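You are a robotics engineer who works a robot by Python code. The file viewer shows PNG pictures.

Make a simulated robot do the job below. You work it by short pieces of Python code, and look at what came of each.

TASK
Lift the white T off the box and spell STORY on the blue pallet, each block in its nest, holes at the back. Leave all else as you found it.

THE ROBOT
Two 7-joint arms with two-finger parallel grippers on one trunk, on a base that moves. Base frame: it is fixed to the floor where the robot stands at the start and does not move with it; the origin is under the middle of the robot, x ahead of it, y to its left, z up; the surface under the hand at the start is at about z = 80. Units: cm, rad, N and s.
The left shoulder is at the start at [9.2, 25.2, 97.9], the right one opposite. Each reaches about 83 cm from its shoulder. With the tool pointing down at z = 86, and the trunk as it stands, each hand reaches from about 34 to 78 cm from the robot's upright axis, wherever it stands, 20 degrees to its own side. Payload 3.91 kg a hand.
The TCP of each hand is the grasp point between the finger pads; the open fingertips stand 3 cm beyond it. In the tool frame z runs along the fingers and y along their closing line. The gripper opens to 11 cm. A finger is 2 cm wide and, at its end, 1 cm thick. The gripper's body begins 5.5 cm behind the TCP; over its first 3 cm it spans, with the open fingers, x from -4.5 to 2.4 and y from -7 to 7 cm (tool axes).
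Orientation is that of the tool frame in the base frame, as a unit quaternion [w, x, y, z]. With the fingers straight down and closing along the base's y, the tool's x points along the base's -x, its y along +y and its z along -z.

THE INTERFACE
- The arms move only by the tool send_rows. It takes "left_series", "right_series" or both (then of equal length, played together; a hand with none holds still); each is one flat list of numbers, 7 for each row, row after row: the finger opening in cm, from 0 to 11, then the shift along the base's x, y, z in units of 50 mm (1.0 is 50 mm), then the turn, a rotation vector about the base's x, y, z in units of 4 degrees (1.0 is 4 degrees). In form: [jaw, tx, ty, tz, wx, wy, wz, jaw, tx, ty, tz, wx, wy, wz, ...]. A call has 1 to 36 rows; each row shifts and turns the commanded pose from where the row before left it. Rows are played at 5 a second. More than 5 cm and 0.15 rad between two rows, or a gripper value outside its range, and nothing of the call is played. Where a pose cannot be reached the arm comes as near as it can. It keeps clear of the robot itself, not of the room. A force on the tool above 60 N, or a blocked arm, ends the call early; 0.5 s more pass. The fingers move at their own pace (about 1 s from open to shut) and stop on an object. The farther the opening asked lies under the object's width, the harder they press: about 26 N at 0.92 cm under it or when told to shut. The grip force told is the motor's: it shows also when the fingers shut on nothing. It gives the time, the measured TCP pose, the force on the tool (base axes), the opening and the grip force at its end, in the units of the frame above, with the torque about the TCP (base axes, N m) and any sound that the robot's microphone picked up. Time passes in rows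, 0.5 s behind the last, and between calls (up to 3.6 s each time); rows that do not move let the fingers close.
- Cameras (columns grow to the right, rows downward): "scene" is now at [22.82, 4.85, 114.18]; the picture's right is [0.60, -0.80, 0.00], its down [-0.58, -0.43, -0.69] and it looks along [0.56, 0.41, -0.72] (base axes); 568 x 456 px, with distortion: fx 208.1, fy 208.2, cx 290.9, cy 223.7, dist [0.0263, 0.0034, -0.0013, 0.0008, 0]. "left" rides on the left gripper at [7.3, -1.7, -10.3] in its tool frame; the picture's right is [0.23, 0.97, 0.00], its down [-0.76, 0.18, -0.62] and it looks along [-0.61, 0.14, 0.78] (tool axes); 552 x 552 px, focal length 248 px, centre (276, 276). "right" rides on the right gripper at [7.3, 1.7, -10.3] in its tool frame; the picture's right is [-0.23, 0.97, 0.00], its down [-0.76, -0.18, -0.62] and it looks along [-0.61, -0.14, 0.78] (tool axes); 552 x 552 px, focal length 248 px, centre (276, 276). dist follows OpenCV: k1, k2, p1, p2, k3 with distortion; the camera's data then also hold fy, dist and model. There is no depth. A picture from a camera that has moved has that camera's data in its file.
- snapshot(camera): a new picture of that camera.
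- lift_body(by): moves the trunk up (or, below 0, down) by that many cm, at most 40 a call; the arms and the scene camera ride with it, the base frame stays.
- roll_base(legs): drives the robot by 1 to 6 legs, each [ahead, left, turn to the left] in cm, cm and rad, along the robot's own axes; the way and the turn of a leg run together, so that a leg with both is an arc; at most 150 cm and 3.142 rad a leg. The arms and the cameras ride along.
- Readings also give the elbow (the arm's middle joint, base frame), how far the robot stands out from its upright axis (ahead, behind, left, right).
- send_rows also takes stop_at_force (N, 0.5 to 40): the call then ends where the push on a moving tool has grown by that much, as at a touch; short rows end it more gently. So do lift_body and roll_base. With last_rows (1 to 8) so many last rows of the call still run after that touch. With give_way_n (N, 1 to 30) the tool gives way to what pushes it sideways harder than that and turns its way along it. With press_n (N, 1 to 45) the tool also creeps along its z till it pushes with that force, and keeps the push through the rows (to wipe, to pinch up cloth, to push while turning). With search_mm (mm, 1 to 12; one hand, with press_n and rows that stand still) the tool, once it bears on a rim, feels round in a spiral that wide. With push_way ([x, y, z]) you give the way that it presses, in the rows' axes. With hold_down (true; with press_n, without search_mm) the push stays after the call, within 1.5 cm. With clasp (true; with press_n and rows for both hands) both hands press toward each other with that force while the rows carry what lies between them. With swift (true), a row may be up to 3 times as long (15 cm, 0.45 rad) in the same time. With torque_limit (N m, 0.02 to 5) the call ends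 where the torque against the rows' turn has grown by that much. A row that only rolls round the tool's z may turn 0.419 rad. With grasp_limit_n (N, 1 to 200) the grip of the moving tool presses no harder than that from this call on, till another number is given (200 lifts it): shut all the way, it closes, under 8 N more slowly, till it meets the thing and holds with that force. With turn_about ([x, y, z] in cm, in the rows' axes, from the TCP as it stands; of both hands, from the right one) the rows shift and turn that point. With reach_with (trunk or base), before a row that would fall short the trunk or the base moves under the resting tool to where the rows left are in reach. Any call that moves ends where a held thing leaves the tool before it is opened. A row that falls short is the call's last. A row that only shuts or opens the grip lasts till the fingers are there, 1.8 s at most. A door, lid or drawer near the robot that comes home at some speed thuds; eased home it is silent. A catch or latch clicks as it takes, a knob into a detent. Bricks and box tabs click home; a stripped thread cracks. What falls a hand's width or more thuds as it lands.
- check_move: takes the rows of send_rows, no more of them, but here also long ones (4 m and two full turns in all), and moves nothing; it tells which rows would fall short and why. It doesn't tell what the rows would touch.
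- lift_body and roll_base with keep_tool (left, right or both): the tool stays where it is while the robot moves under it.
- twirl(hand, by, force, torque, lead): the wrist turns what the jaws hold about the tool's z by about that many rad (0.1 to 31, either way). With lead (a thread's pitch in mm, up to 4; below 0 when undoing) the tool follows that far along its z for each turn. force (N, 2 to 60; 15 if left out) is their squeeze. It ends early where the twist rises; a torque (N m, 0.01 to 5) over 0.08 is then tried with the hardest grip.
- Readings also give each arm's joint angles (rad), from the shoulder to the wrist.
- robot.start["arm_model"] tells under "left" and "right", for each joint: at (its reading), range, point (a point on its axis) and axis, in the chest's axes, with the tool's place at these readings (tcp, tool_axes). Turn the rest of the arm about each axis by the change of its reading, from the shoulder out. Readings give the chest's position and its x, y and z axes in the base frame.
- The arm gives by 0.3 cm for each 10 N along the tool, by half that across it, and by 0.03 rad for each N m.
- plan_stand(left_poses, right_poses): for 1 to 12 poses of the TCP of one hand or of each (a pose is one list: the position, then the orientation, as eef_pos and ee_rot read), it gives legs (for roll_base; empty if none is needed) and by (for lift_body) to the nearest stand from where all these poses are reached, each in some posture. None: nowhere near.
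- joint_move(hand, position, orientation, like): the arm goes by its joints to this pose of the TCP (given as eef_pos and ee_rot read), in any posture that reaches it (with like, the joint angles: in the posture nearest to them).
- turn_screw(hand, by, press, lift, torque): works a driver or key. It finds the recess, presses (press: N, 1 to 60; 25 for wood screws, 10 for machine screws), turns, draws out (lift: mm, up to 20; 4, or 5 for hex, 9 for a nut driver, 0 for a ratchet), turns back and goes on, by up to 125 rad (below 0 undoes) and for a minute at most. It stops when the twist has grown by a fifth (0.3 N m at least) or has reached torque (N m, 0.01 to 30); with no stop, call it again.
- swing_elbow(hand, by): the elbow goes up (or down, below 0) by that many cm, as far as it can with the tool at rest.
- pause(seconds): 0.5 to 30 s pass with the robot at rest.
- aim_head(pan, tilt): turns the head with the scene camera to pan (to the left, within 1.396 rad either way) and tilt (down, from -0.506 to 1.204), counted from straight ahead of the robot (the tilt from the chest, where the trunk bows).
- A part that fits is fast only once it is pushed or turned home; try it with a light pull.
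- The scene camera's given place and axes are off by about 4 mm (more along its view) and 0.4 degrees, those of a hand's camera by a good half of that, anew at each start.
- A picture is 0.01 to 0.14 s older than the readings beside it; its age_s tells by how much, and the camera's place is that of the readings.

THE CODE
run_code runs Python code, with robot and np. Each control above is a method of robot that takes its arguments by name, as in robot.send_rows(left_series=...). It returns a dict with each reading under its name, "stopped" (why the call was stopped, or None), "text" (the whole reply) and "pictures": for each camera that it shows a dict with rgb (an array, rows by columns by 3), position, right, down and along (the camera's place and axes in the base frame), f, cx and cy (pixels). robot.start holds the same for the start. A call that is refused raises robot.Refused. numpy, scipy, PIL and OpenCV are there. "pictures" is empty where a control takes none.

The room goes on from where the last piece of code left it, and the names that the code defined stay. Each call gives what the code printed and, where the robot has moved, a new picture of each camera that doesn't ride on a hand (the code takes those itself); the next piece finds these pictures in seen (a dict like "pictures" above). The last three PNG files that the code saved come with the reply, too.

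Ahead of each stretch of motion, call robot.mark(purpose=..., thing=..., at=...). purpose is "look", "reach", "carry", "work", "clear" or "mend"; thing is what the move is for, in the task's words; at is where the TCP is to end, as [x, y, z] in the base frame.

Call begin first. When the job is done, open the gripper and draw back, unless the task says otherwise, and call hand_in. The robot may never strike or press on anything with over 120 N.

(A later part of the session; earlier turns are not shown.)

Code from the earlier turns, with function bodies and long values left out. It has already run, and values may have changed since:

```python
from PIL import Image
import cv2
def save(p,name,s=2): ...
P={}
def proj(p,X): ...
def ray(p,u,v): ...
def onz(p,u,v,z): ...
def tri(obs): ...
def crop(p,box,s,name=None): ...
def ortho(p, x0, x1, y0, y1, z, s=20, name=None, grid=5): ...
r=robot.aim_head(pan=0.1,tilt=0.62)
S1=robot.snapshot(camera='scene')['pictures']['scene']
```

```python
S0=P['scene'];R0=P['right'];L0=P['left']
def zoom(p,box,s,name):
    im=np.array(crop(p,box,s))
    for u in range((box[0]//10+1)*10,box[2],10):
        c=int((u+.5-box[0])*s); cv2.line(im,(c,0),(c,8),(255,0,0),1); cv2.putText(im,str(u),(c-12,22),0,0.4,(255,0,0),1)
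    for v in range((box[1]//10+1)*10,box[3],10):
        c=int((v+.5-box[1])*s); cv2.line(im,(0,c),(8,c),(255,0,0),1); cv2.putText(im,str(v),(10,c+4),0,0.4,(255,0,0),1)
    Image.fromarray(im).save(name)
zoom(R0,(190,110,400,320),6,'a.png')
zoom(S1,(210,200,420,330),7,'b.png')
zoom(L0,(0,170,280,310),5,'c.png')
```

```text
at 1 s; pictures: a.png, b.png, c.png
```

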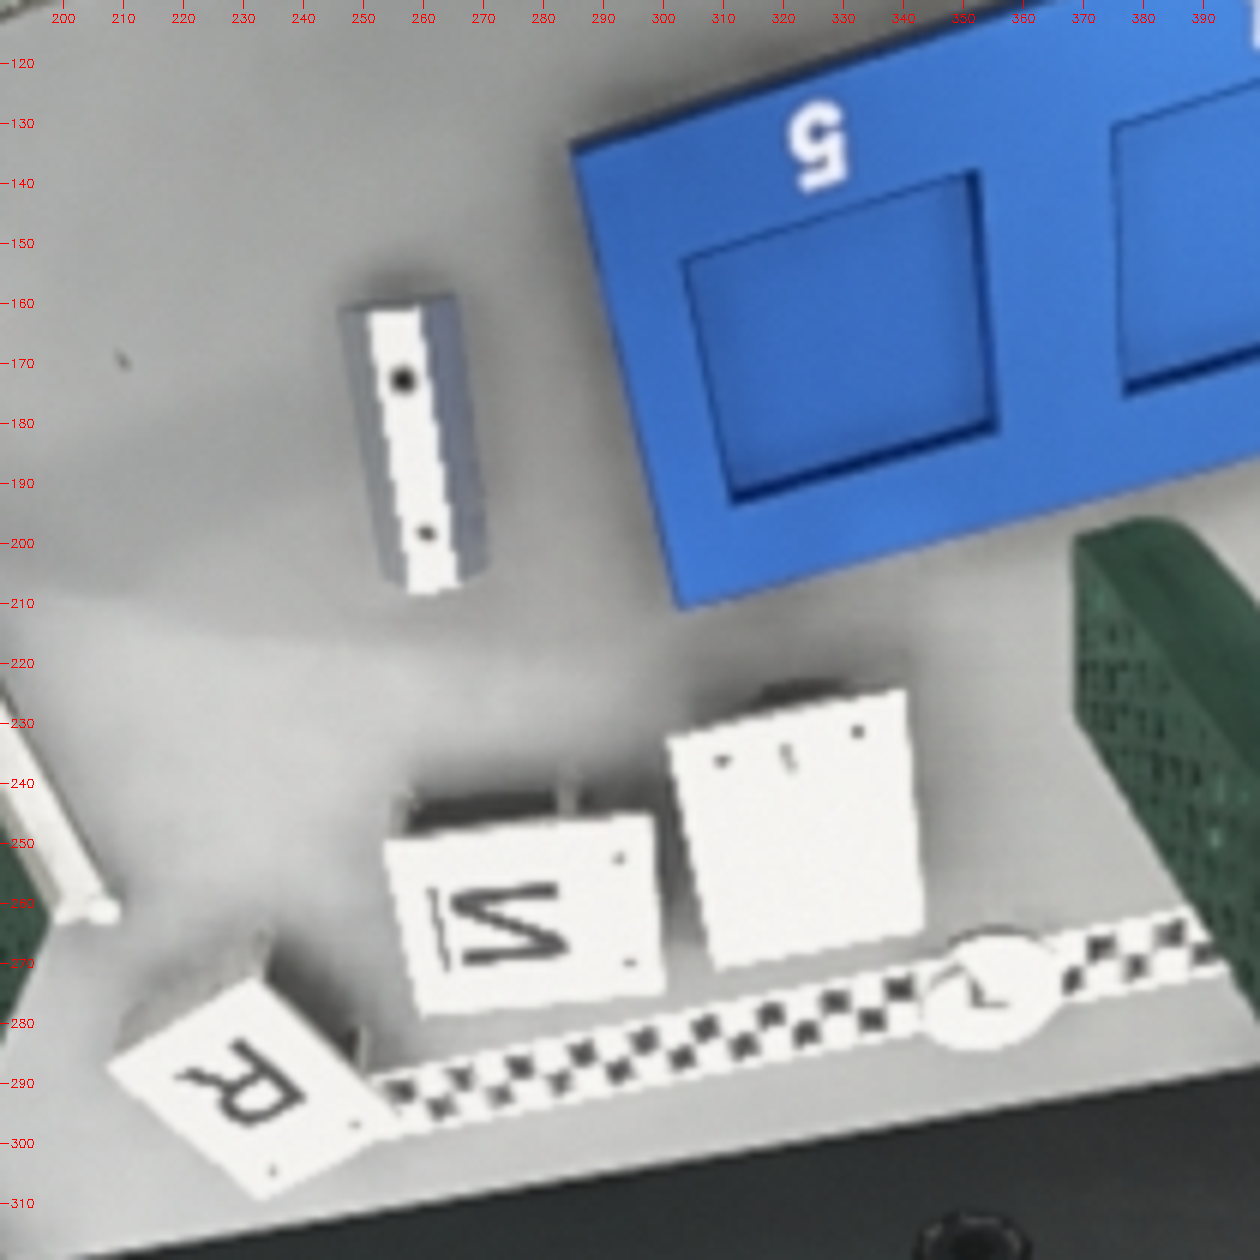

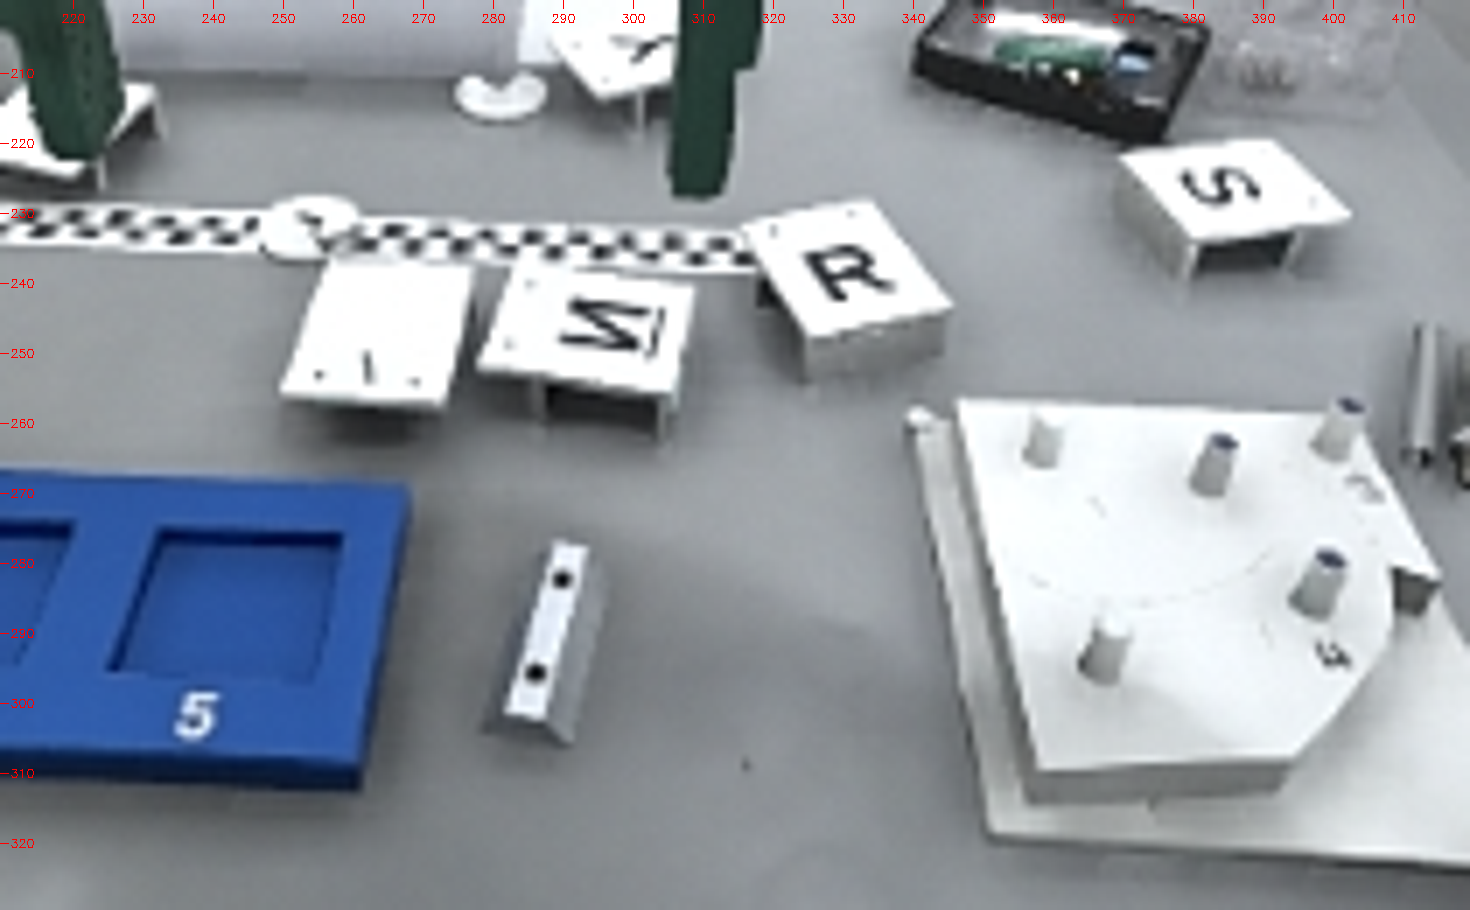

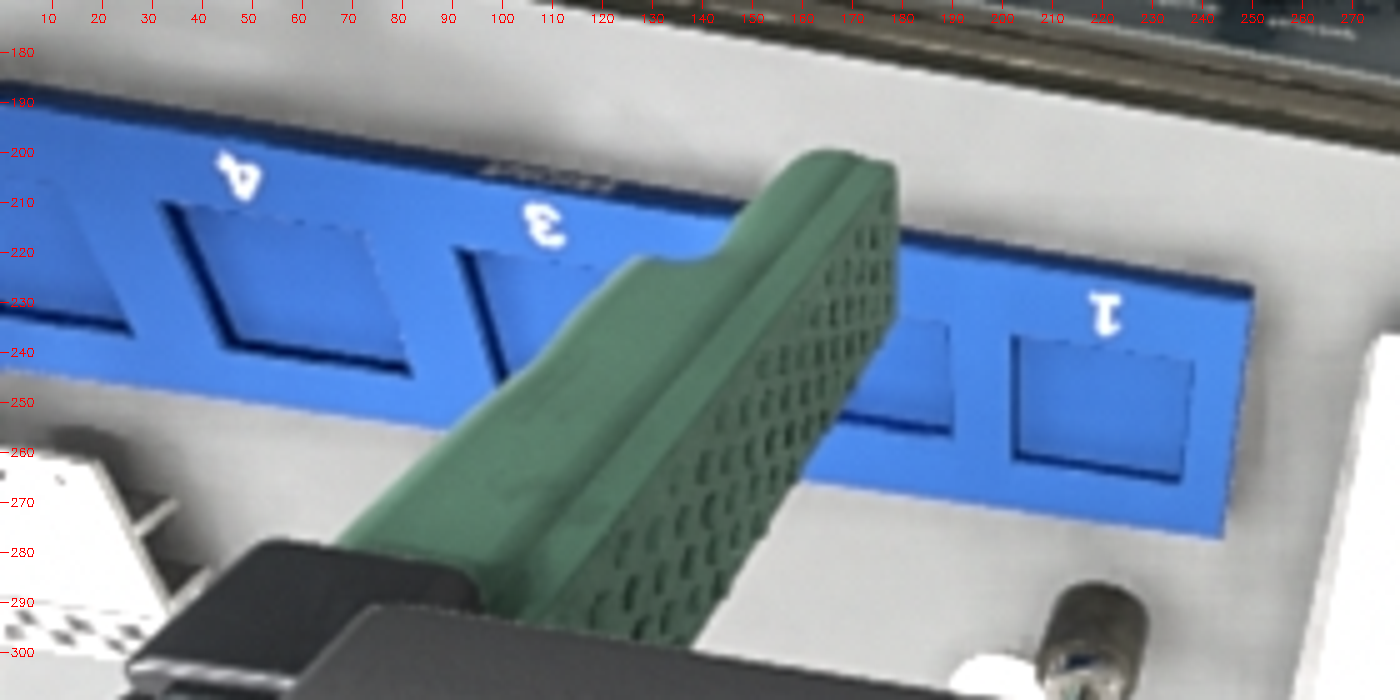

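```python
fR=lambda c,r:(R0,190+c/6,110+r/6)
fS=lambda c,r:(S1,210+c/7,200+r/7)
fL=lambda c,r:(L0,0+c/5,170+r/5)
pts={'pal back right':[fR(679,611),fS(411,486)],
'pal front right':[fR(571,157),fS(361,764)],
'n5 BR':[fR(731,507),fS(343,533),],
'n5 BL':[fR(999,433),fS(158,528),fL(132,337)],
'n5 FL':[fR(977,169),fS(106,671)],
'n4 BR':[fR(1125,398),fS(76,522),fL(223,349)],
'R FL':[fR(256,975),fS(806,336)],
'R FR':[fR(107,1067),fS(953,304)],
'R BR':[fR(260,1200),fS(871,200)],
'N1':[fR(384,842),fS(678,393)],
'N2':[fR(654,811),fS(477,364)],
'N3':[fR(419,1018),fS(696,288)],
'I1':[fR(666,737),fS(443,403)],
'I2':[fR(905,688),fS(280,390),fL(98,462)],
'spot':[fR(122,360),fS(746,765)],
'hole1':[fR(403,380),fS(536,673)],
'hole2':[fR(426,533),fS(562,579)],
}
for k,o in pts.items():
    X,e=tri(o);print(k,X.round(2),e)
```

```text
pal back right [54.59  8.47 82.42] [array([ 0.1, -0.1]), array([ 0.1, -0. ])]
pal front right [45.79  8.05 82.01] [array([ 0.6, -0.6]), array([ 0.5, -0.2])]
n5 BR [52.46  9.93 82.71] [array([ 0.8, -0.7]), array([ 0.6, -0.2])]
n5 BL [52.66 15.57 81.76] [array([ 2. , -0.1]), array([0.9, 0.7]), array([-0.5,  0.5])]
n5 FL [47.5  15.1  82.49] [array([ 1.6, -1.2]), array([ 1.1, -0.2])]
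n4 BR [52.59 18.05 81.71] [array([2.2, 0.1]), array([0.8, 1.1]), array([-0.6,  0.7])]
R FL [61.32 -3.34 83.31] [array([-0.6,  0.8]), array([-0.5,  0.5])]
R FR [63.54 -8.3  83.11] [array([-0.9,  1.3]), array([-0.7,  0.7])]
R BR [69.02 -5.96 83.26] [array([-0.6,  1. ]), array([-0.5,  0.6])]
N1 [58.41  0.77 83.17] [array([-0.8,  0.9]), array([-0.6,  0.5])]
N2 [58.56  7.08 83.77] [array([-0.4,  0.4]), array([-0.3,  0.2])]
N3 [63.52  0.26 83.28] [array([-0.3,  0.4]), array([-0.2,  0.2])]
I1 [56.61  7.74 83.99] [array([ 0.2, -0.2]), array([ 0.1, -0.1])]
I2 [57.7  13.22 82.4 ] [array([1.8, 0.8]), array([0.5, 1.7]), array([-1.1,  1.2])]
spot [47.53 -1.62 80.66] [array([-0.1,  0.1]), array([-0.1,  0.1])]
hole1 [48.83  4.02 82.  ] [array([ 0.1, -0.1]), array([ 0.1, -0. ])]
hole2 [51.84  3.64 82.13] [array([-0.,  0.]), array([-0.,  0.])]
at 1 s; pictures: none, as the robot has not moved
```

```python
a=ortho(L0,-10,80,-50,120,0,6); b=ortho(L0,-10,80,-50,120,30,6)
Image.fromarray(np.vstack([a,b])).save('a.png')
f0=lambda c,r:(S0,300+c/8,90+r/8)
for n,(c,r_) in {'box bot L':(325,565),'box bot R':(855,710),'ramp bot':(915,725)}.items():
    print(n,onz(*f0(c,r_),80.2).round(1))
for z in [88,90,92,94]:
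    print(z,[onz(*f0(c,r_),z).round(1)[:2] for c,r_ in [(365,250),(1020,388),(1120,160),(1210,425)]])
    print('   T',[onz(*f0(c,r_),z+2.8).round(1)[:2] for c,r_ in [(675,147),(848,152),(902,218),(722,222)]],[onz(*f0(c,r_),z).round(1)[:2] for c,r_ in [(697,298),(820,303),(655,222)]])
zoom(S1,(170,140,330,240),8,'b.png')
q=[0,0,1,0]
for pos in [[86,15,93],[80,3,84],[72,26,84]]:
    print(pos,robot.plan_stand(left_poses=[pos+q])['text'])
    print(pos,robot.plan_stand(right_poses=[pos+q])['text'])
```

```text
box bot L [80.6 28.2 80.2]
box bot R [82.5  8.6 80.2]
ramp bot [82.8  6.7 80.2]
88 [array([90.4, 33.1]), array([92.,  9.]), array([117.8,  11. ]), array([92.5,  3.3])]
   T [array([99.9, 24.8]), array([103. ,  19.1]), array([97. , 15.4]), array([93.1, 20.6])] [array([93.4, 20.7]), array([95.5, 16.7]), array([99.9, 24.7])]
90 [array([85.3, 30.9]), array([86.7,  8.7]), array([110.5,  10.5]), array([87.1,  3.4])]
   T [array([93.3, 23.1]), array([96.2, 17.8]), array([90.7, 14.5]), array([87.1, 19.3])] [array([88. , 19.5]), array([89.9, 15.8]), array([94.1, 23.2])]
92 [array([80.1, 28.8]), array([81.4,  8.3]), array([103.3,  10. ]), array([81.8,  3.5])]
   T [array([86.7, 21.4]), array([89.3, 16.6]), array([84.3, 13.6]), array([81. , 17.9])] [array([82.6, 18.2]), array([84.4, 14.9]), array([88.2, 21.7])]
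94 [array([74.9, 26.6]), array([76.1,  8. ]), array([96. ,  9.6]), array([76.5,  3.6])]
   T [array([80.1, 19.7]), array([82.4, 15.4]), array([78. , 12.7]), array([75. , 16.6])] [array([77.2, 17. ]), array([78.8, 14. ]), array([82.3, 20.2])]
[86, 15, 93] legs: [[7.5, 7.5, 0.0], [0.0, 0.0, -1.047]]
by: 10.0
[86, 15, 93] legs: [[7.5, 15.0, 0.0], [0.0, 0.0, 1.047]]
by: 10.0
[80, 3, 84] legs: [[7.5, -7.5, 0.0], [0.0, 0.0, -0.524]]
by: 0.0
[80, 3, 84] legs: [[7.5, 15.0, 0.0], [0.0, 0.0, 0.524]]
by: 0.0
[72, 26, 84] legs: [[7.5, 0.0, 0.0], [0.0, 0.0, -0.262]]
by: 0.0
[72, 26, 84] legs: [[7.5, 22.5, 0.0], [0.0, 0.0, 0.524]]
by: 0.0
at 1 s; pictures: scene, a.png, b.png
```

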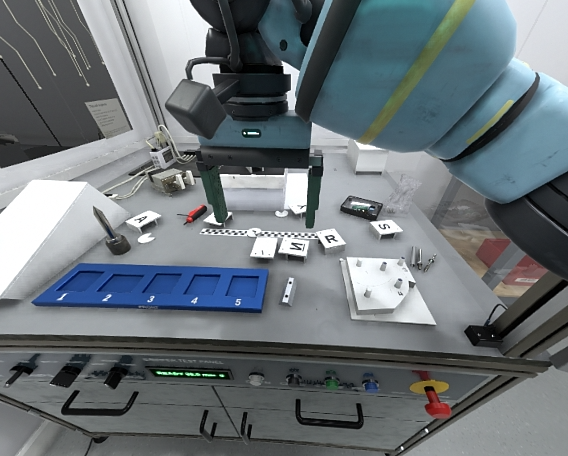

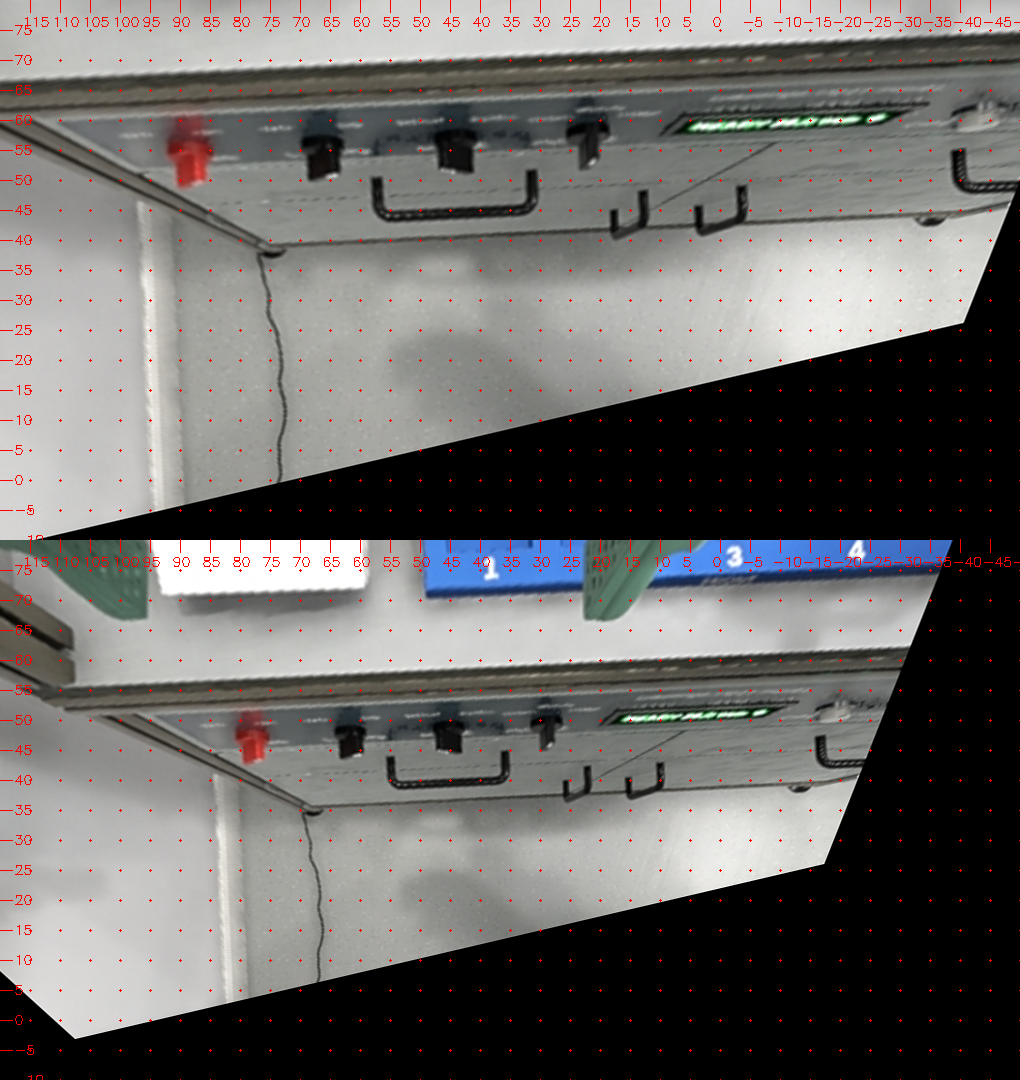

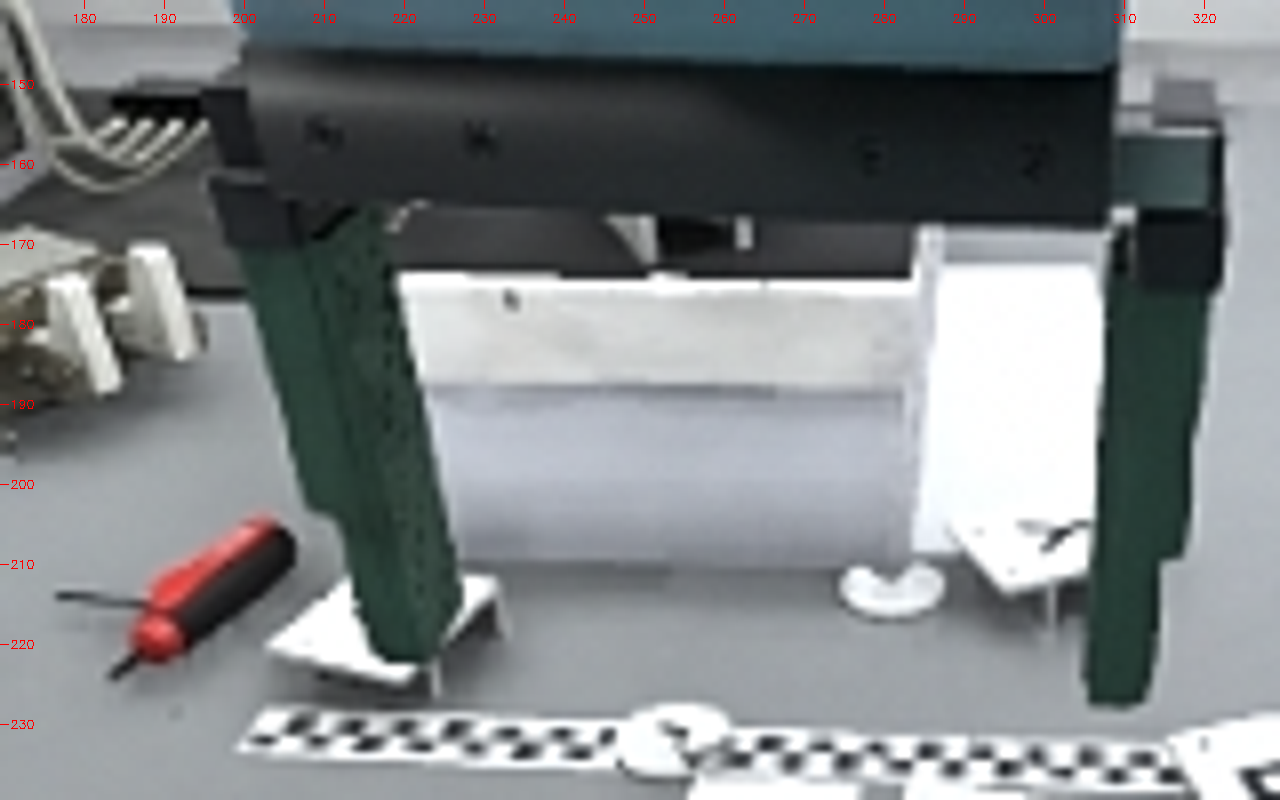

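```python
from scipy.spatial.transform import Rotation as Rot
RD=np.diag([-1.,1,-1])
def Rtool(yaw,tilt=0):  # tilt>0: fingers point forward
    return Rot.from_euler('z',yaw,degrees=True).as_matrix()@Rot.from_euler('y',-tilt,degrees=True).as_matrix()@RD
def quat(R):
    x,y,z,w=Rot.from_matrix(R).as_quat(); return [float(w),float(x),float(y),float(z)]
def q2R(q): return Rot.from_quat([q[1],q[2],q[3],q[0]]).as_matrix()
print('door hinge low',tri([(L0,902/2,440/2),(S0,342/3,512/3)]))
print('door inner',tri([(L0,965/2,422/2),(S0,285/3,492/3)]))
X,_=tri([(L0,902/2,440/2),(S0,342/3,512/3)])
print('door bottom far',onz(L0,1104/2,590/2,X[2]),onz(S0,0,625/3,X[2]))
print('post',tri([(L0,800/2,490/2),(S0,436/3,497/3)]))
print('right post',onz(S1,1510/3,1060/3,80.3),onz(S1,1650/3,1090/3,80.3))
print('wedge',tri([(L0,550/2,474/2),(S0,570/3,542/3)]),tri([(L0,716/2,500/2),(S0,475/3,493/3)]))
print('wedge top',tri([(S1,260/3,547/3),(S0,735/3,320/3)]))
print('driver tip',tri([(S1,280/3,618/3),(S0,742/3,387/3)]), onz(S1,360/3,750/3,80.3))
print('estop',tri([(S1,1315/3,1240/3),(R0,160/2,248/2)]))
print('handle',tri([(S1,895/3,1268/3),(R0,468/2,148/2)]))
print('door handle',tri([(S1,713/3,1315/3),(R0,598/2,98/2),(L0,263/2,197/2)]))
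poses=[]
for pos,yaw in [([85,17,96],-58),([48.7,36.3,86],3),([71,-19.5,84],-70),([48.5,44,86],3),([65,-4.7,84],22),([49.5,20.6,86],3),([71,26,84],-15),([49,28.5,86],-177),([79,3,84],-60),([50,12.5,86],-177)]:
    poses.append(pos+quat(Rtool(yaw)))
print(robot.plan_stand(right_poses=poses)['text'])
print(robot.plan_stand(right_poses=poses[2:])['text'])
print(robot.plan_stand(left_poses=poses)['text'])
a=ortho(S0,65,125,-15,35,80.2,12); b=ortho(S1,65,125,-15,35,80.2,12)
Image.fromarray(np.hstack([a,b])).save('a.png')
```

```text
door hinge low (array([35.44978563, 77.96126912, 80.44817593]), [array([ 0.8, -1.5]), array([ 0.8, -0.5])])
door inner (array([32.65123693, 78.72519213, 83.4233699 ]), [array([ 0.2, -0.4]), array([ 0.2, -0.1])])
door bottom far [ 44.80934647 106.77394925  80.44817593] [12.93768851 80.19594667 80.44817593]
post (array([41.44883304, 72.53198762, 80.92091545]), [array([-0.6,  1.4]), array([-0.6,  0.5])])
right post [ 43.64954861 -29.93493867  80.3       ] [ 43.10189828 -35.45409425  80.3       ]
wedge (array([43.35093333, 52.42782794, 83.05678129]), [array([-0.3,  1.2]), array([-0.4,  0.5])]) (array([42.41034657, 64.97159599, 83.61379204]), [array([-0.5,  1.4]), array([-0.5,  0.6])])
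wedge top (array([67.92581445, 54.87831336, 93.78183001]), [array([-0.2, -0.2]), array([0.1, 0.2])])
driver tip (array([58.64703272, 44.97675545, 93.10557781]), [array([0.4, 0.4]), array([-0.1, -0.4])]) [59.2408425  46.34597223 80.3       ]
estop (array([ 39.32805992, -24.24889679,  65.3574547 ]), [array([-0.5,  0.4]), array([-0.5,  0.5])])
handle (array([38.41190065,  0.43348354, 50.26387348]), [array([ 0.3, -0.2]), array([ 0.3, -0.4])])
door handle (array([36.87301879, 14.77334132, 40.26821402]), [array([ 3.7, -3.8]), array([ 3. , -3.8]), array([-0.1, -1.5])])
legs: [[7.5, 7.5, 0.0], [0.0, 0.0, 1.047]]
by: 20.0
legs: [[7.5, 15.0, 0.0], [0.0, 0.0, 0.524]]
by: 0.0
legs: [[7.5, -15.0, 0.0], [0.0, 0.0, -1.047]]
by: 10.0
at 1 s; pictures: scene, a.png
```

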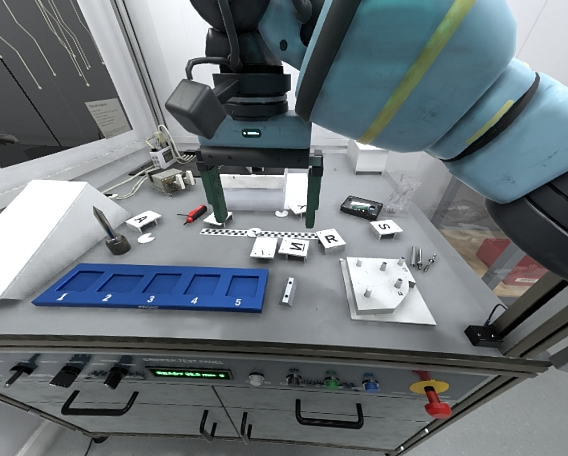

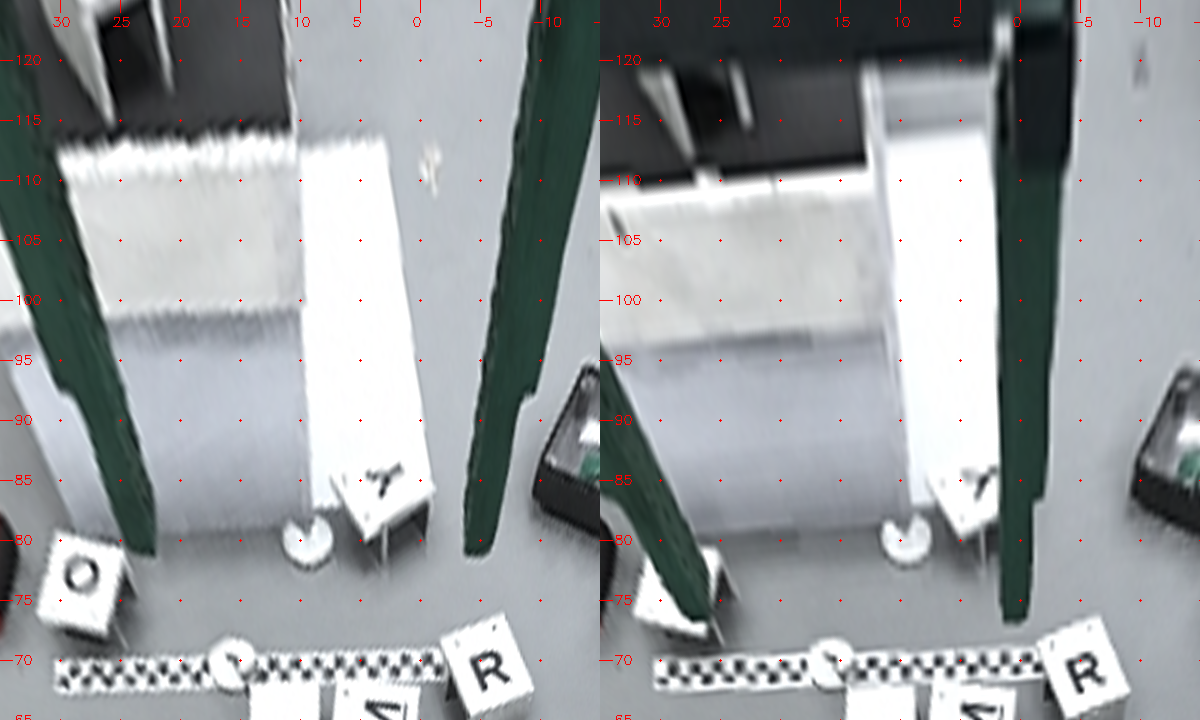

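```python
from scipy.optimize import least_squares
AM=robot.start['arm_model']
def rv(a,t):
    a=np.asarray(a)/np.linalg.norm(a);K=np.array([[0,-a[2],a[1]],[a[2],0,-a[0]],[-a[1],a[0],0]])
    return np.eye(3)+np.sin(t)*K+(1-np.cos(t))*K@K
def fk(h,q):
    m=AM[h];R=np.eye(3);t=np.zeros(3);pts=[]
    for i in range(7):
        p=np.array(m['point'][i]);pts.append(R@p+t)
        Ri=rv(m['axis'][i],q[i]-m['at'][i]); t=t+R@(p-Ri@p);R=R@Ri
    return R@np.array(m['tcp'])+t,R@np.array(m['tool_axes']).T,np.array(pts)
C0=np.array(robot.start['chest axes']).T; c0=np.array([7.6,0,99.1])
p,R,pts=fk('right',robot.start['right_joint angles']);print(C0@p+c0,(C0@R).round(3),(pts@C0.T+c0).round(1))
def chest(st):
    Rz=rv([0,0,1],np.radians(st[2]));return Rz@C0,Rz@c0+[st[0],st[1],0]
rng=np.random.default_rng(0)
def ik(h,st,pos,Rt,q0=None,n=8):
    C,c=chest(st);lo,hi=np.array(AM[h]['range']).T;mid=(lo+hi)/2;hr=(hi-lo)/2
    def f(q):
        p,R,_=fk(h,q);return np.r_[C@p+c-pos,20*Rot.from_matrix(C@R@Rt.T).as_rotvec(),0.15*((q-mid)/hr)**4]
    s=least_squares(f,np.clip(q0,lo+1e-3,hi-1e-3),bounds=(lo,hi),max_nfev=80)
    _,_,pts=fk(h,s.x)
    return s.x,np.linalg.norm(s.fun[:6]),np.min(np.minimum(s.x-lo,hi-s.x)),C@pts[3]+c
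seq=[('T',[85,17,96],-58),('Tup',[85,17,100],-58),('n2',[48.7,36.3,86],3),('S',[71,-19.5,84],-70),('n1',[48.5,44,86],3),('R',[65,-4.7,84],22),('n4',[49.5,20.6,86],3),('O',[71,26,84],-15),('n3',[49,28.5,86],-177),('Y',[79,3,84],-60),('n5',[50,12.5,86],-177)]
for st in [(8,2,45),(8,3,35),(8,12,30)]:
    print(st);q=np.array(robot.start['right_joint angles'])
    for n,pos,yaw in seq:
        q,e,m,el=ik('right',st,np.array(pos),Rtool(yaw),q)
        print('  ',n,q.round(2),round(e,2),round(m,2),el.round(0))
```

```text
[ 48.12824239   6.44267434 101.85014286] [[-1.     0.002  0.002]
 [ 0.002  1.    -0.002]
 [-0.002 -0.002 -1.   ]] [[  9.2 -18.2  97.9]
 [  9.2 -25.2  97.9]
 [ 18.8 -24.6 100.4]
 [ 40.9 -20.4 107.4]
 [ 45.1 -12.2 112. ]
 [ 48.1   6.5 120.9]
 [ 48.1   6.5 115.4]]
(8, 2, 45)
   T [ 2.59  0.68 -1.78  0.8  -1.38  1.8  -1.24] 0.0 0.21 [ 64.  -4. 108.]
   Tup [ 2.66  0.61 -1.82  0.65 -1.36  1.86 -1.31] 0.0 0.15 [ 63.  -2. 110.]
   n2 [ 2.44  0.32 -1.65  1.6  -1.36  1.55 -1.14] 0.0 0.45 [ 60.   8. 105.]
   S [ 1.44  2.11 -0.99  1.97 -1.27  1.33 -1.2 ] 0.0 0.45 [ 47. -37. 110.]
   n1 [ 2.42  0.09 -1.68  1.2  -1.34  1.56 -1.3 ] 0.0 0.44 [ 55.  14. 105.]
   R [ 1.01  1.96 -0.42  2.24 -1.3   1.33 -2.26] 0.0 0.27 [ 53. -32. 110.]
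   n4 [-0.47  2.41  1.28  2.17 -1.27  1.41 -1.05] 0.0 0.16 [ 64.  -7. 109.]
   O [-0.61  2.45  1.22  1.41 -1.31  1.47 -1.43] 0.0 0.11 [ 64.  -4. 105.]
   n3 [-0.74  2.57  1.57  1.94 -1.39  1.58  2.1 ] 0.85 0.0 [ 64.   0. 103.]
   Y [-0.01  2.03  0.49  1.62 -1.22  1.35 -1.05] 0.0 0.54 [ 61. -22. 109.]
   n5 [-0.2   2.2   1.04  2.4  -1.23  1.34  2.04] 0.0 0.12 [ 62. -15. 111.]
(8, 3, 35)
   T [ 2.49  0.21 -1.66  0.2  -1.49  1.82 -1.53] 0.28 0.16 [ 58.   3. 107.]
   Tup [ 2.54  0.2  -1.48  0.19 -1.67  1.87 -1.54] 1.15 0.13 [ 58.   2. 109.]
   n2 [ 2.44  0.09 -1.65  1.41 -1.34  1.55 -1.27] 0.0 0.46 [ 57.   6. 105.]
   S [ 0.92  1.96 -0.45  1.91 -1.26  1.32 -1.15] 0.0 0.6 [ 47. -38. 110.]
   n1 [-0.83  2.57  1.57  1.9  -1.54  1.04 -1.24] 17.4 0.0 [ 63.  -8. 101.]
   R [ 0.25  1.96  0.36  2.13 -1.29  1.33 -2.24] 0.0 0.38 [ 54. -33. 110.]
   n4 [-0.73  2.57  1.57  2.05 -1.37  1.56 -1.1 ] 0.82 0.0 [ 63.  -9. 104.]
   O [-0.84  2.57  1.57  1.4  -1.51  1.52 -1.44] 3.19 0.0 [ 63.  -8. 101.]
   n3 [-0.75  2.57  1.57  1.99 -1.42  1.39  1.97] 6.26 0.0 [ 63.  -8. 103.]
   Y [-0.39  2.22  0.91  1.47 -1.23  1.39 -1.07] 0.0 0.34 [ 61. -21. 108.]
   n5 [-0.43  2.39  1.27  2.26 -1.26  1.39  1.98] 0.0 0.18 [ 61. -16. 110.]
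(8, 12, 30)
   T [ 2.55  0.42 -1.8   0.59 -1.33  1.78 -1.45] 0.0 0.22 [ 60.   0. 108.]
   Tup [ 2.58  0.28 -1.78  0.29 -1.37  1.88 -1.6 ] 0.01 0.13 [ 58.   5. 109.]
   n2 [ 2.44  0.22 -1.62  1.7  -1.35  1.54 -1.2 ] 0.0 0.47 [ 59.   7. 105.]
   S [ 1.08  1.86 -0.53  1.78 -1.33  1.44 -1.34] 0.0 0.57 [ 44. -34. 106.]
   n1 [ 2.43 -0.01 -1.64  1.36 -1.34  1.55 -1.31] 0.0 0.39 [ 55.  14. 105.]
   R [ 2.1   1.5  -1.28  2.11 -1.49  1.72 -2.38] 0.0 0.29 [ 50. -31.  98.]
   n4 [ 2.44  0.68 -1.57  2.22 -1.35  1.58 -1.14] 0.0 0.3 [ 61.  -8. 104.]
   O [ 2.39  0.55 -1.69  1.4  -1.42  1.57 -1.52] 0.0 0.44 [ 62.  -3. 103.]
   n3 [ 2.45  0.44 -1.61  1.98 -1.35  1.54  2.  ] 0.0 0.46 [ 61.  -0. 105.]
   Y [ 2.36  1.07 -1.63  1.48 -1.51  1.65 -1.16] 0.0 0.36 [ 58. -20. 101.]
   n5 [ 2.43  0.96 -1.53  2.41 -1.33  1.62  1.93] 0.0 0.11 [ 60. -17. 103.]
at 1 s; pictures: none, as the robot has not moved
```

```python
robot.mark(purpose="look",thing="room beside the bench, right post and door",at=[48.07,6.42,101.77])
r=robot.aim_head(pan=-1.1,tilt=0.62)
S2=robot.snapshot(camera='scene')['pictures']['scene']
print({k:v for k,v in S2.items() if k!='rgb'})
save(S2,'a.png',3)
```

```text
{'position': array([ 20.33,  -7.92, 115.76]), 'right': array([-0.8914, -0.4532,  0.    ]), 'down': array([-0.2636,  0.5184, -0.8135]), 'along': array([ 0.3687, -0.7251, -0.5816]), 'f': 208.1, 'cx': 290.9, 'cy': 223.7, 'fy': 208.2, 'dist': array([ 0.0263,  0.0034, -0.0013,  0.0008,  0.    ]), 'model': 'radial', 'age_s': 0.094}
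at 3 s; pictures: scene, a.png
```

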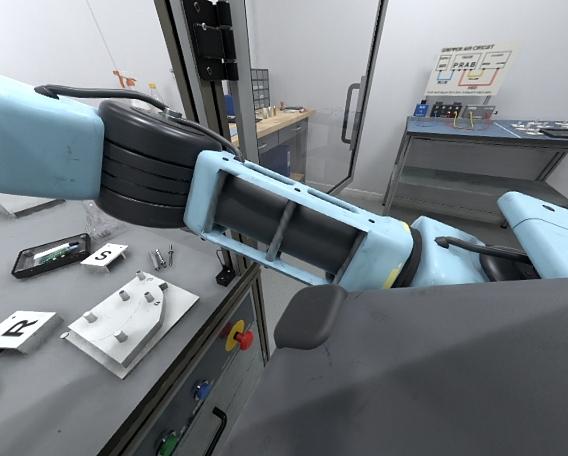

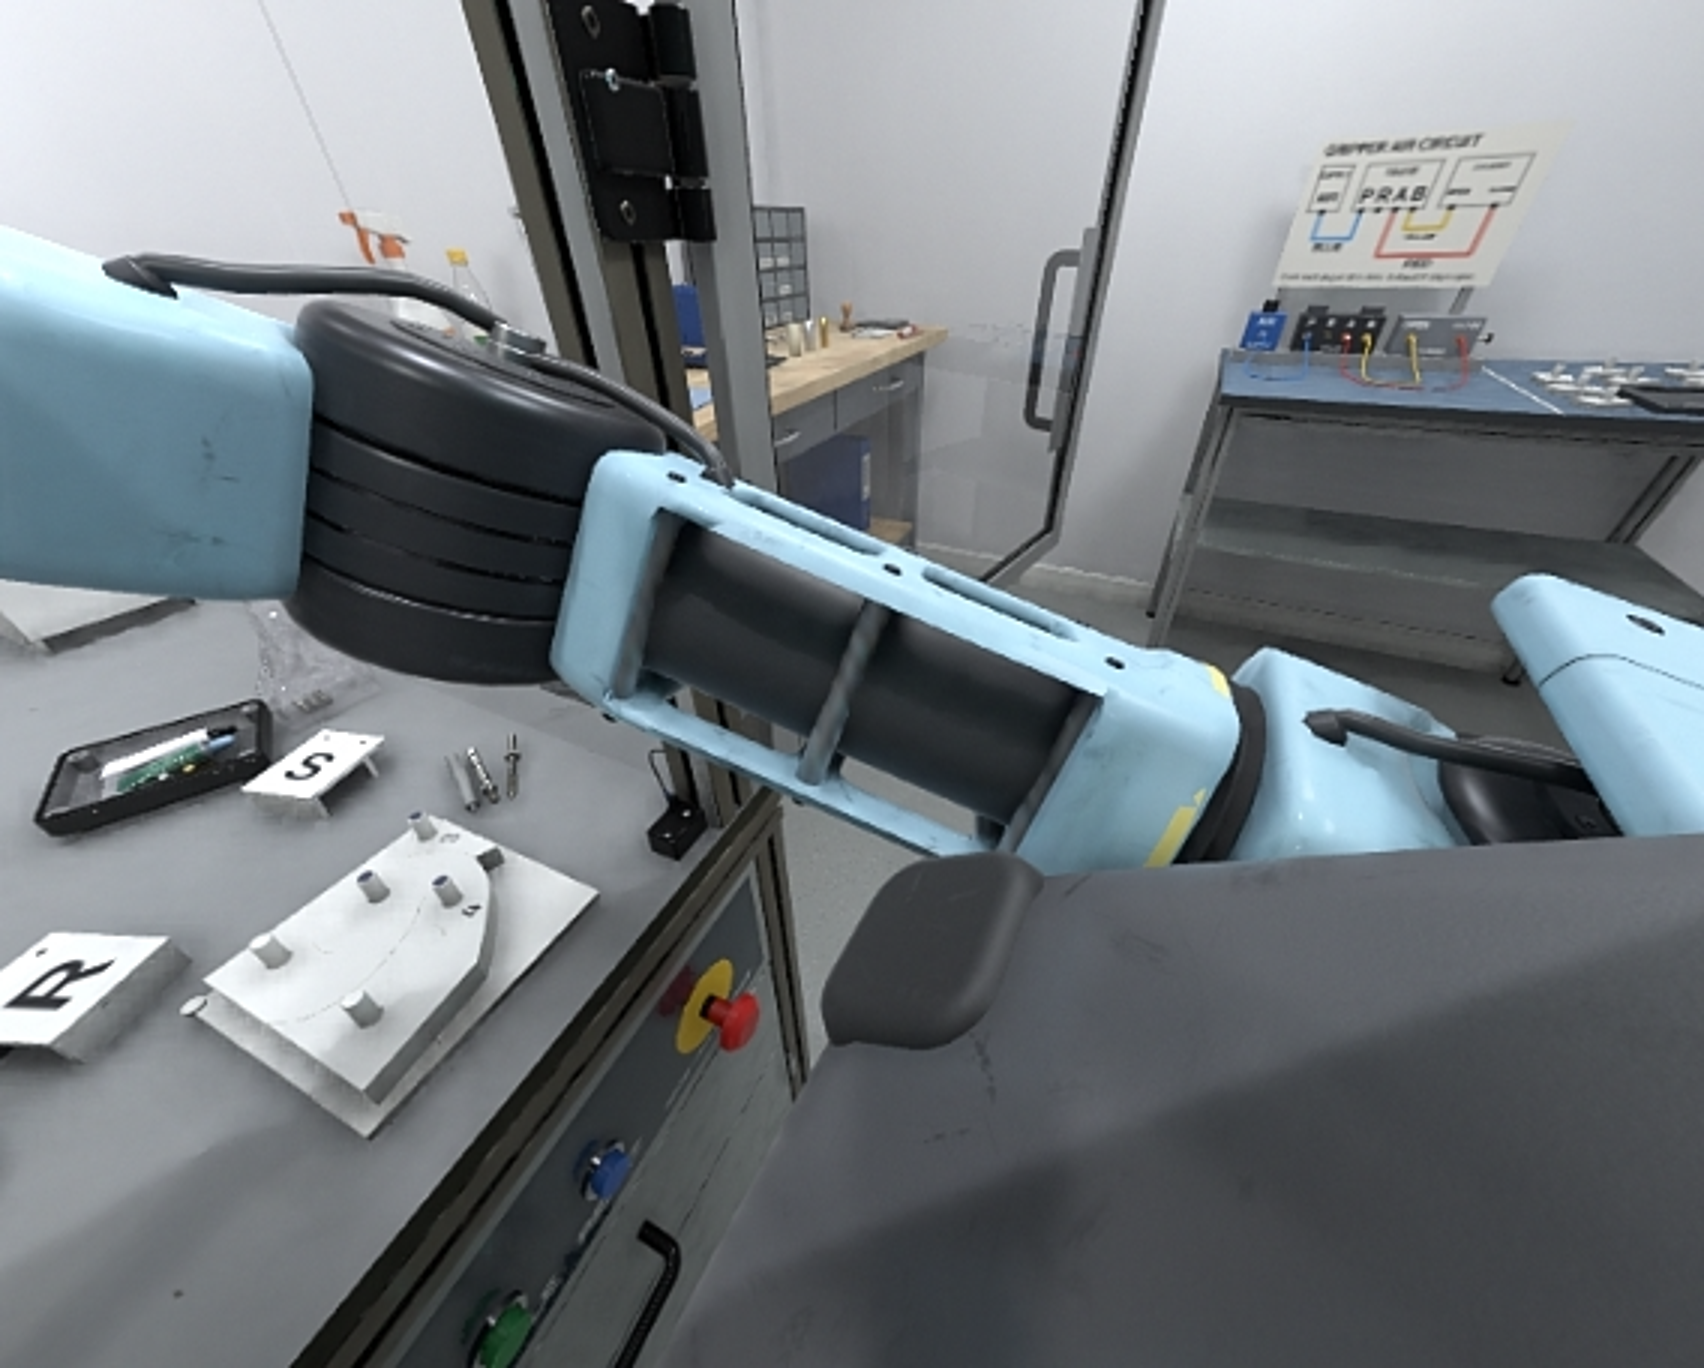

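```python
print('door far',onz(S2,1058/3,545/3,80.4))
print('post foot',tri([(S1,1510/3,1060/3),(S2,722/3,830/3)]),onz(S2,722/3,830/3,80.3))
print('switch',tri([(S1,1425/3,1040/3),(S2,675/3,860/3),(R0,52/2,376/2)]))
from scipy.spatial.transform import Slerp
def rows_between(p0,R0_,p1,R1_,jaw,n):
    d=(np.array(p1)-p0)/5/n; w=np.degrees(Rot.from_matrix(R1_@R0_.T).as_rotvec())/4/n
    return [float(jaw),*map(float,d),*map(float,w)]*n
def to_robot(st,pos,R):
    Rz=rv([0,0,1],-np.radians(st[2]));return Rz@(np.array(pos,float)-[st[0],st[1],0]),Rz@R
def chk(st,seq,h='left',n=2):
    p=np.array(robot.start[h+'_eef_pos']);R=q2R(robot.start[h+'_ee_rot']);rows=[]
    for nm,pos,yaw,*t in seq:
        p1,R1=to_robot(st,pos,Rtool(yaw,*t));rows+=rows_between(p,R,p1,R1,8,n);p,R=p1,R1
    return robot.check_move(**{h+'_series':rows})
seq=[('Tup',[84,17,100],-58),('T',[85,17,96],-58),('n2',[48.7,36.3,85],3),('S',[71,-19.5,84],-70),('n1',[48.5,44,85],3),('R',[65,-4.7,84],22),('n4',[49.5,20.6,85],3),('O',[71,26,84],-15),('n3',[49,28.5,85],-177),('Y',[79,3,84],-60),('n5',[50,12.5,85],-177)]
r=chk((-1,13,-55),seq);print(r)
for st in [(-1,13,-55),(1,10,-45),(4,4,-30),(8,-2,-20)]:
    print(st,chk(st,seq)['text']);q=np.array(robot.start['left_joint angles'])
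    for n,pos,yaw in seq:
        q,e,m,el=ik('left',st,np.array(pos),Rtool(yaw),q)
        print('  ',n,q.round(2),round(e,2),round(m,2),el.round(0))
```

```text
door far [ 33.71529528 -89.34883045  80.4       ]
post foot (array([ 43.34064001, -29.47281468,  80.75989637]), [array([-0.1,  0.5]), array([-0.1, -0.3])]) [ 43.56722329 -29.70407566  80.3       ]
switch (array([ 44.33657008, -26.06158889,  80.31785881]), [array([-3. , -1.7]), array([1.3, 1.2]), array([-2.9,  1.5])])
{'stopped': None, 'text': 'left hand would fall short: row 6, 10, 11, 14 (row 6: joint 2, 6 at its end (1 is at the shoulder); short by 0.9 cm and 0.017 rad; another posture of the arm reaches the last pose; with reach_with the robot looks for a place from which the rows are in reach)', 'left hand would fall short': 'row 6, 10, 11, 14 (row 6: joint 2, 6 at its end (1 is at the shoulder); short by 0.9 cm and 0.017 rad; another posture of the arm reaches the last pose; with reach_with the robot looks for a place from which the rows are in reach)', 'pictures': {}}
(-1, 13, -55) left hand would fall short: row 6, 10, 11, 14 (row 6: joint 2, 6 at its end (1 is at the shoulder); short by 0.9 cm and 0.017 rad; another posture of the arm reaches the last pose; with reach_with the robot looks for a place from which the rows are in reach)
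   Tup [ 0.02  2.15  0.38  0.62  2.1  -1.76 -0.67] 0.0 0.25 [ 55.  25. 112.]
   T [-0.05  2.09  0.43  0.65  2.06 -1.69 -0.65] 0.0 0.31 [ 56.  25. 110.]
   n2 [ 2.48  2.57 -1.35  2.36  1.67 -2.01  0.81] 0.83 0.0 [27. 53. 92.]
   S [ 2.34  0.65 -1.66  0.84  1.65 -1.62 -0.08] 0.0 0.38 [ 56.   7. 101.]
   n1 [ 2.37  2.57 -1.35  2.11  1.63 -2.01  0.56] 4.26 0.0 [27. 53. 94.]
   R [ 2.33  1.2  -1.57  1.68  1.62 -1.68  1.82] 0.0 0.33 [ 58.  25. 100.]
   n4 [ 1.79  2.24 -1.07  2.51  1.85 -1.45  1.34] 0.2 0.0 [ 38.  49. 107.]
   O [ 1.38  2.03 -0.96  1.7   1.89 -1.37  0.45] 0.0 0.54 [ 46.  44. 108.]
   n3 [ 2.09  2.47 -1.28  2.49  1.8  -1.62 -2.09] 0.0 0.02 [ 30.  53. 102.]
   Y [ 2.32  1.21 -1.56  1.16  1.56 -1.69 -0.14] 0.0 0.32 [ 58.  25. 100.]
   n5 [ 1.31  2.03 -0.62  2.47  1.87 -1.35 -1.54] 0.0 0.04 [ 46.  43. 110.]
(1, 10, -45) left hand would fall short: row 14 (row 14: joint 4 at its end (1 is at the shoulder); short by 1.4 cm and 0.017 rad; another posture of the arm reaches the last pose; with reach_with the robot looks for a place from which the rows are in reach)
   Tup [-0.17  2.25  0.67  0.66  2.05 -1.77 -0.62] 0.0 0.24 [ 55.  26. 112.]
   T [-0.24  2.21  0.72  0.69  2.02 -1.7  -0.6 ] 0.0 0.31 [ 56.  27. 110.]
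   n2 [-0.87  0.69  1.8   2.42  1.74 -1.78  0.81] 0.0 0.1 [25. 55. 97.]
   S [-0.84  2.57  1.57  1.04  1.6  -1.57  0.03] 2.33 0.0 [ 57.  12. 100.]
   n1 [-0.89  0.54  1.78  2.25  1.69 -1.77  0.5 ] 0.0 0.24 [20. 54. 98.]
   R [-0.41  2.22  0.99  1.66  1.86 -1.4   1.79] 0.0 0.35 [ 57.  25. 107.]
   n4 [-0.66  1.25  1.62  2.51  1.79 -1.82  1.49] 0.48 0.0 [43. 50. 96.]
   O [-0.47  1.44  1.32  1.73  1.54 -1.79  0.55] 0.0 0.22 [48. 46. 97.]
   n3 [-0.8   0.93  1.77  2.51  1.77 -1.81 -1.98] 0.08 0.0 [33. 54. 96.]
   Y [-0.47  2.2   0.93  1.15  1.92 -1.45 -0.16] 0.0 0.36 [ 58.  25. 106.]
   n5 [ 0.81  1.97 -0.1   2.47  1.88 -1.31 -1.5 ] 0.0 0.04 [ 48.  42. 111.]
Traceback (most recent call last):
  File "code10", line 19, in <module>
    print(st,chk(st,seq)['text']);q=np.array(robot.start['left_joint angles'])
             ~~~^^^^^^^^
  File "code10", line 15, in chk
    return robot.check_move(**{h+'_series':rows})
           ~~~~~~~~~~~~~~~~^^^^^^^^^^^^^^^^^^^^^^
Refused: row 22 goes too far
at 3 s; pictures: scene
```

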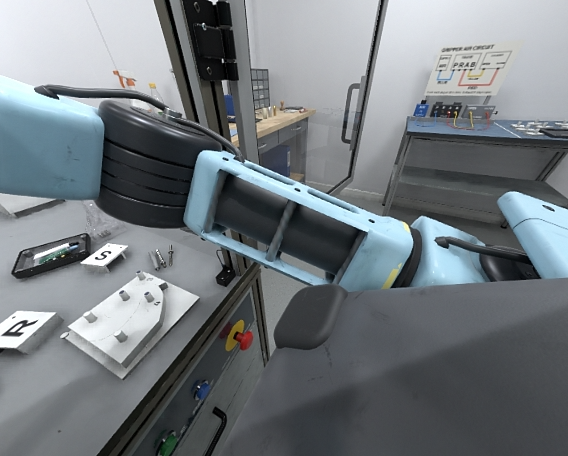

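```python
for z in [96,110]:
  for x in [68,70,72,73,74,75]:
    print(x,z,chk((0,0,0),[('a',[x,25.2,z],0)])['text'][:260])
poses=[pos+quat(Rtool(yaw)) for n,pos,yaw in seq]
print(robot.plan_stand(left_poses=poses)['text'])
for q4 in [0.035,0.2,0.4,0.6,2.3,2.4,2.513]:
    q=np.array(AM['left']['at']);q[3]=q4;_,_,pt=fk('left',q);print(q4,np.linalg.norm(pt[5]-pt[1]))
```

```text
68 96 left hand would fall short: row 2 (row 2: joint 2 at its end (1 is at the shoulder); short by 5.3 cm and 0.0 rad; another posture of the arm reaches the last pose; with reach_with the robot looks for a place from which the rows are in reach)
70 96 left hand would fall short: row 2 (row 2: joint 2 at its end (1 is at the shoulder); short by 7.4 cm and 0.0 rad; another posture of the arm reaches the last pose; with reach_with the robot looks for a place from which the rows are in reach)
72 96 left hand would fall short: row 2 (row 2: joint 2 at its end (1 is at the shoulder); short by 9.2 cm and 0.0 rad; no clear posture reaches the last pose from here; it does with the base 10.0 cm ahead and 0.0 to the left; it does with the tool turned by [0.367,
73 96 left hand would fall short: row 2 (row 2: joint 2 at its end (1 is at the shoulder); short by 10.2 cm and 0.0 rad; no clear posture reaches the last pose from here; it does with the base 10.0 cm ahead and 0.0 to the left; it does with the tool turned by [0.367
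74 96 left hand would fall short: row 2 (row 2: joint 2 at its end (1 is at the shoulder); short by 11.0 cm and 0.0 rad; no clear posture reaches the last pose from here; it does with the base 10.0 cm ahead and 0.0 to the left; it does with the tool turned by [0.0, 
75 96 left hand would fall short: row 2 (row 2: joint 2 at its end (1 is at the shoulder); short by 12.0 cm and 0.0 rad; no clear posture reaches the last pose from here; it does with the base 10.0 cm ahead and 0.0 to the left; it does with the tool turned by [0.0, 
68 110 left hand would fall short: row 2 (row 2: joint 2, 6 at its end (1 is at the shoulder); short by 10.1 cm and 0.0 rad; the last pose is in reach with the trunk moved by 10.0 cm; with reach_with the robot looks for a place from which the rows are in reach)
70 110 left hand would fall short: row 2 (row 2: joint 2, 6 at its end (1 is at the shoulder); short by 11.9 cm and 0.0 rad; no clear posture reaches the last pose from here; it does with the base 10.0 cm ahead and 0.0 to the left; it does with the tool turned by [0.
72 110 left hand would fall short: row 2 (row 2: joint 2, 6 at its end (1 is at the shoulder); short by 13.7 cm and 0.0 rad; no clear posture reaches the last pose from here; it does with the base 10.0 cm ahead and 0.0 to the left and the trunk moved by 15.0; with re
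73 110 left hand would fall short: row 2 (row 2: joint 2, 6 at its end (1 is at the shoulder); short by 14.5 cm and 0.0 rad; no clear posture reaches the last pose from here; it does with the base 10.0 cm ahead and 0.0 to the left and the trunk moved by 15.0; with re
74 110 left hand would fall short: row 2 (row 2: joint 2, 6 at its end (1 is at the shoulder); short by 15.4 cm and 0.0 rad; no clear posture reaches the last pose from here; it does with the base 10.0 cm ahead and 0.0 to the left and the trunk moved by 15.0; with re
75 110 left hand would fall short: row 2 (row 2: joint 2, 6 at its end (1 is at the shoulder); short by 16.3 cm and 0.0 rad; no clear posture reaches the last pose from here; it does with the base 20.0 cm ahead and 0.0 to the left; with reach_with the robot looks for
legs: [[7.5, -7.5, 0.0], [0.0, 0.0, -1.047]]
by: 20.0
0.035 64.0961755077716
0.2 64.28063621508832
0.4 63.91903042492502
0.6 62.91979955894275
2.3 31.705541222664344
2.4 28.88136530012688
2.513 25.606993313653454
at 3 s; pictures: scene
```

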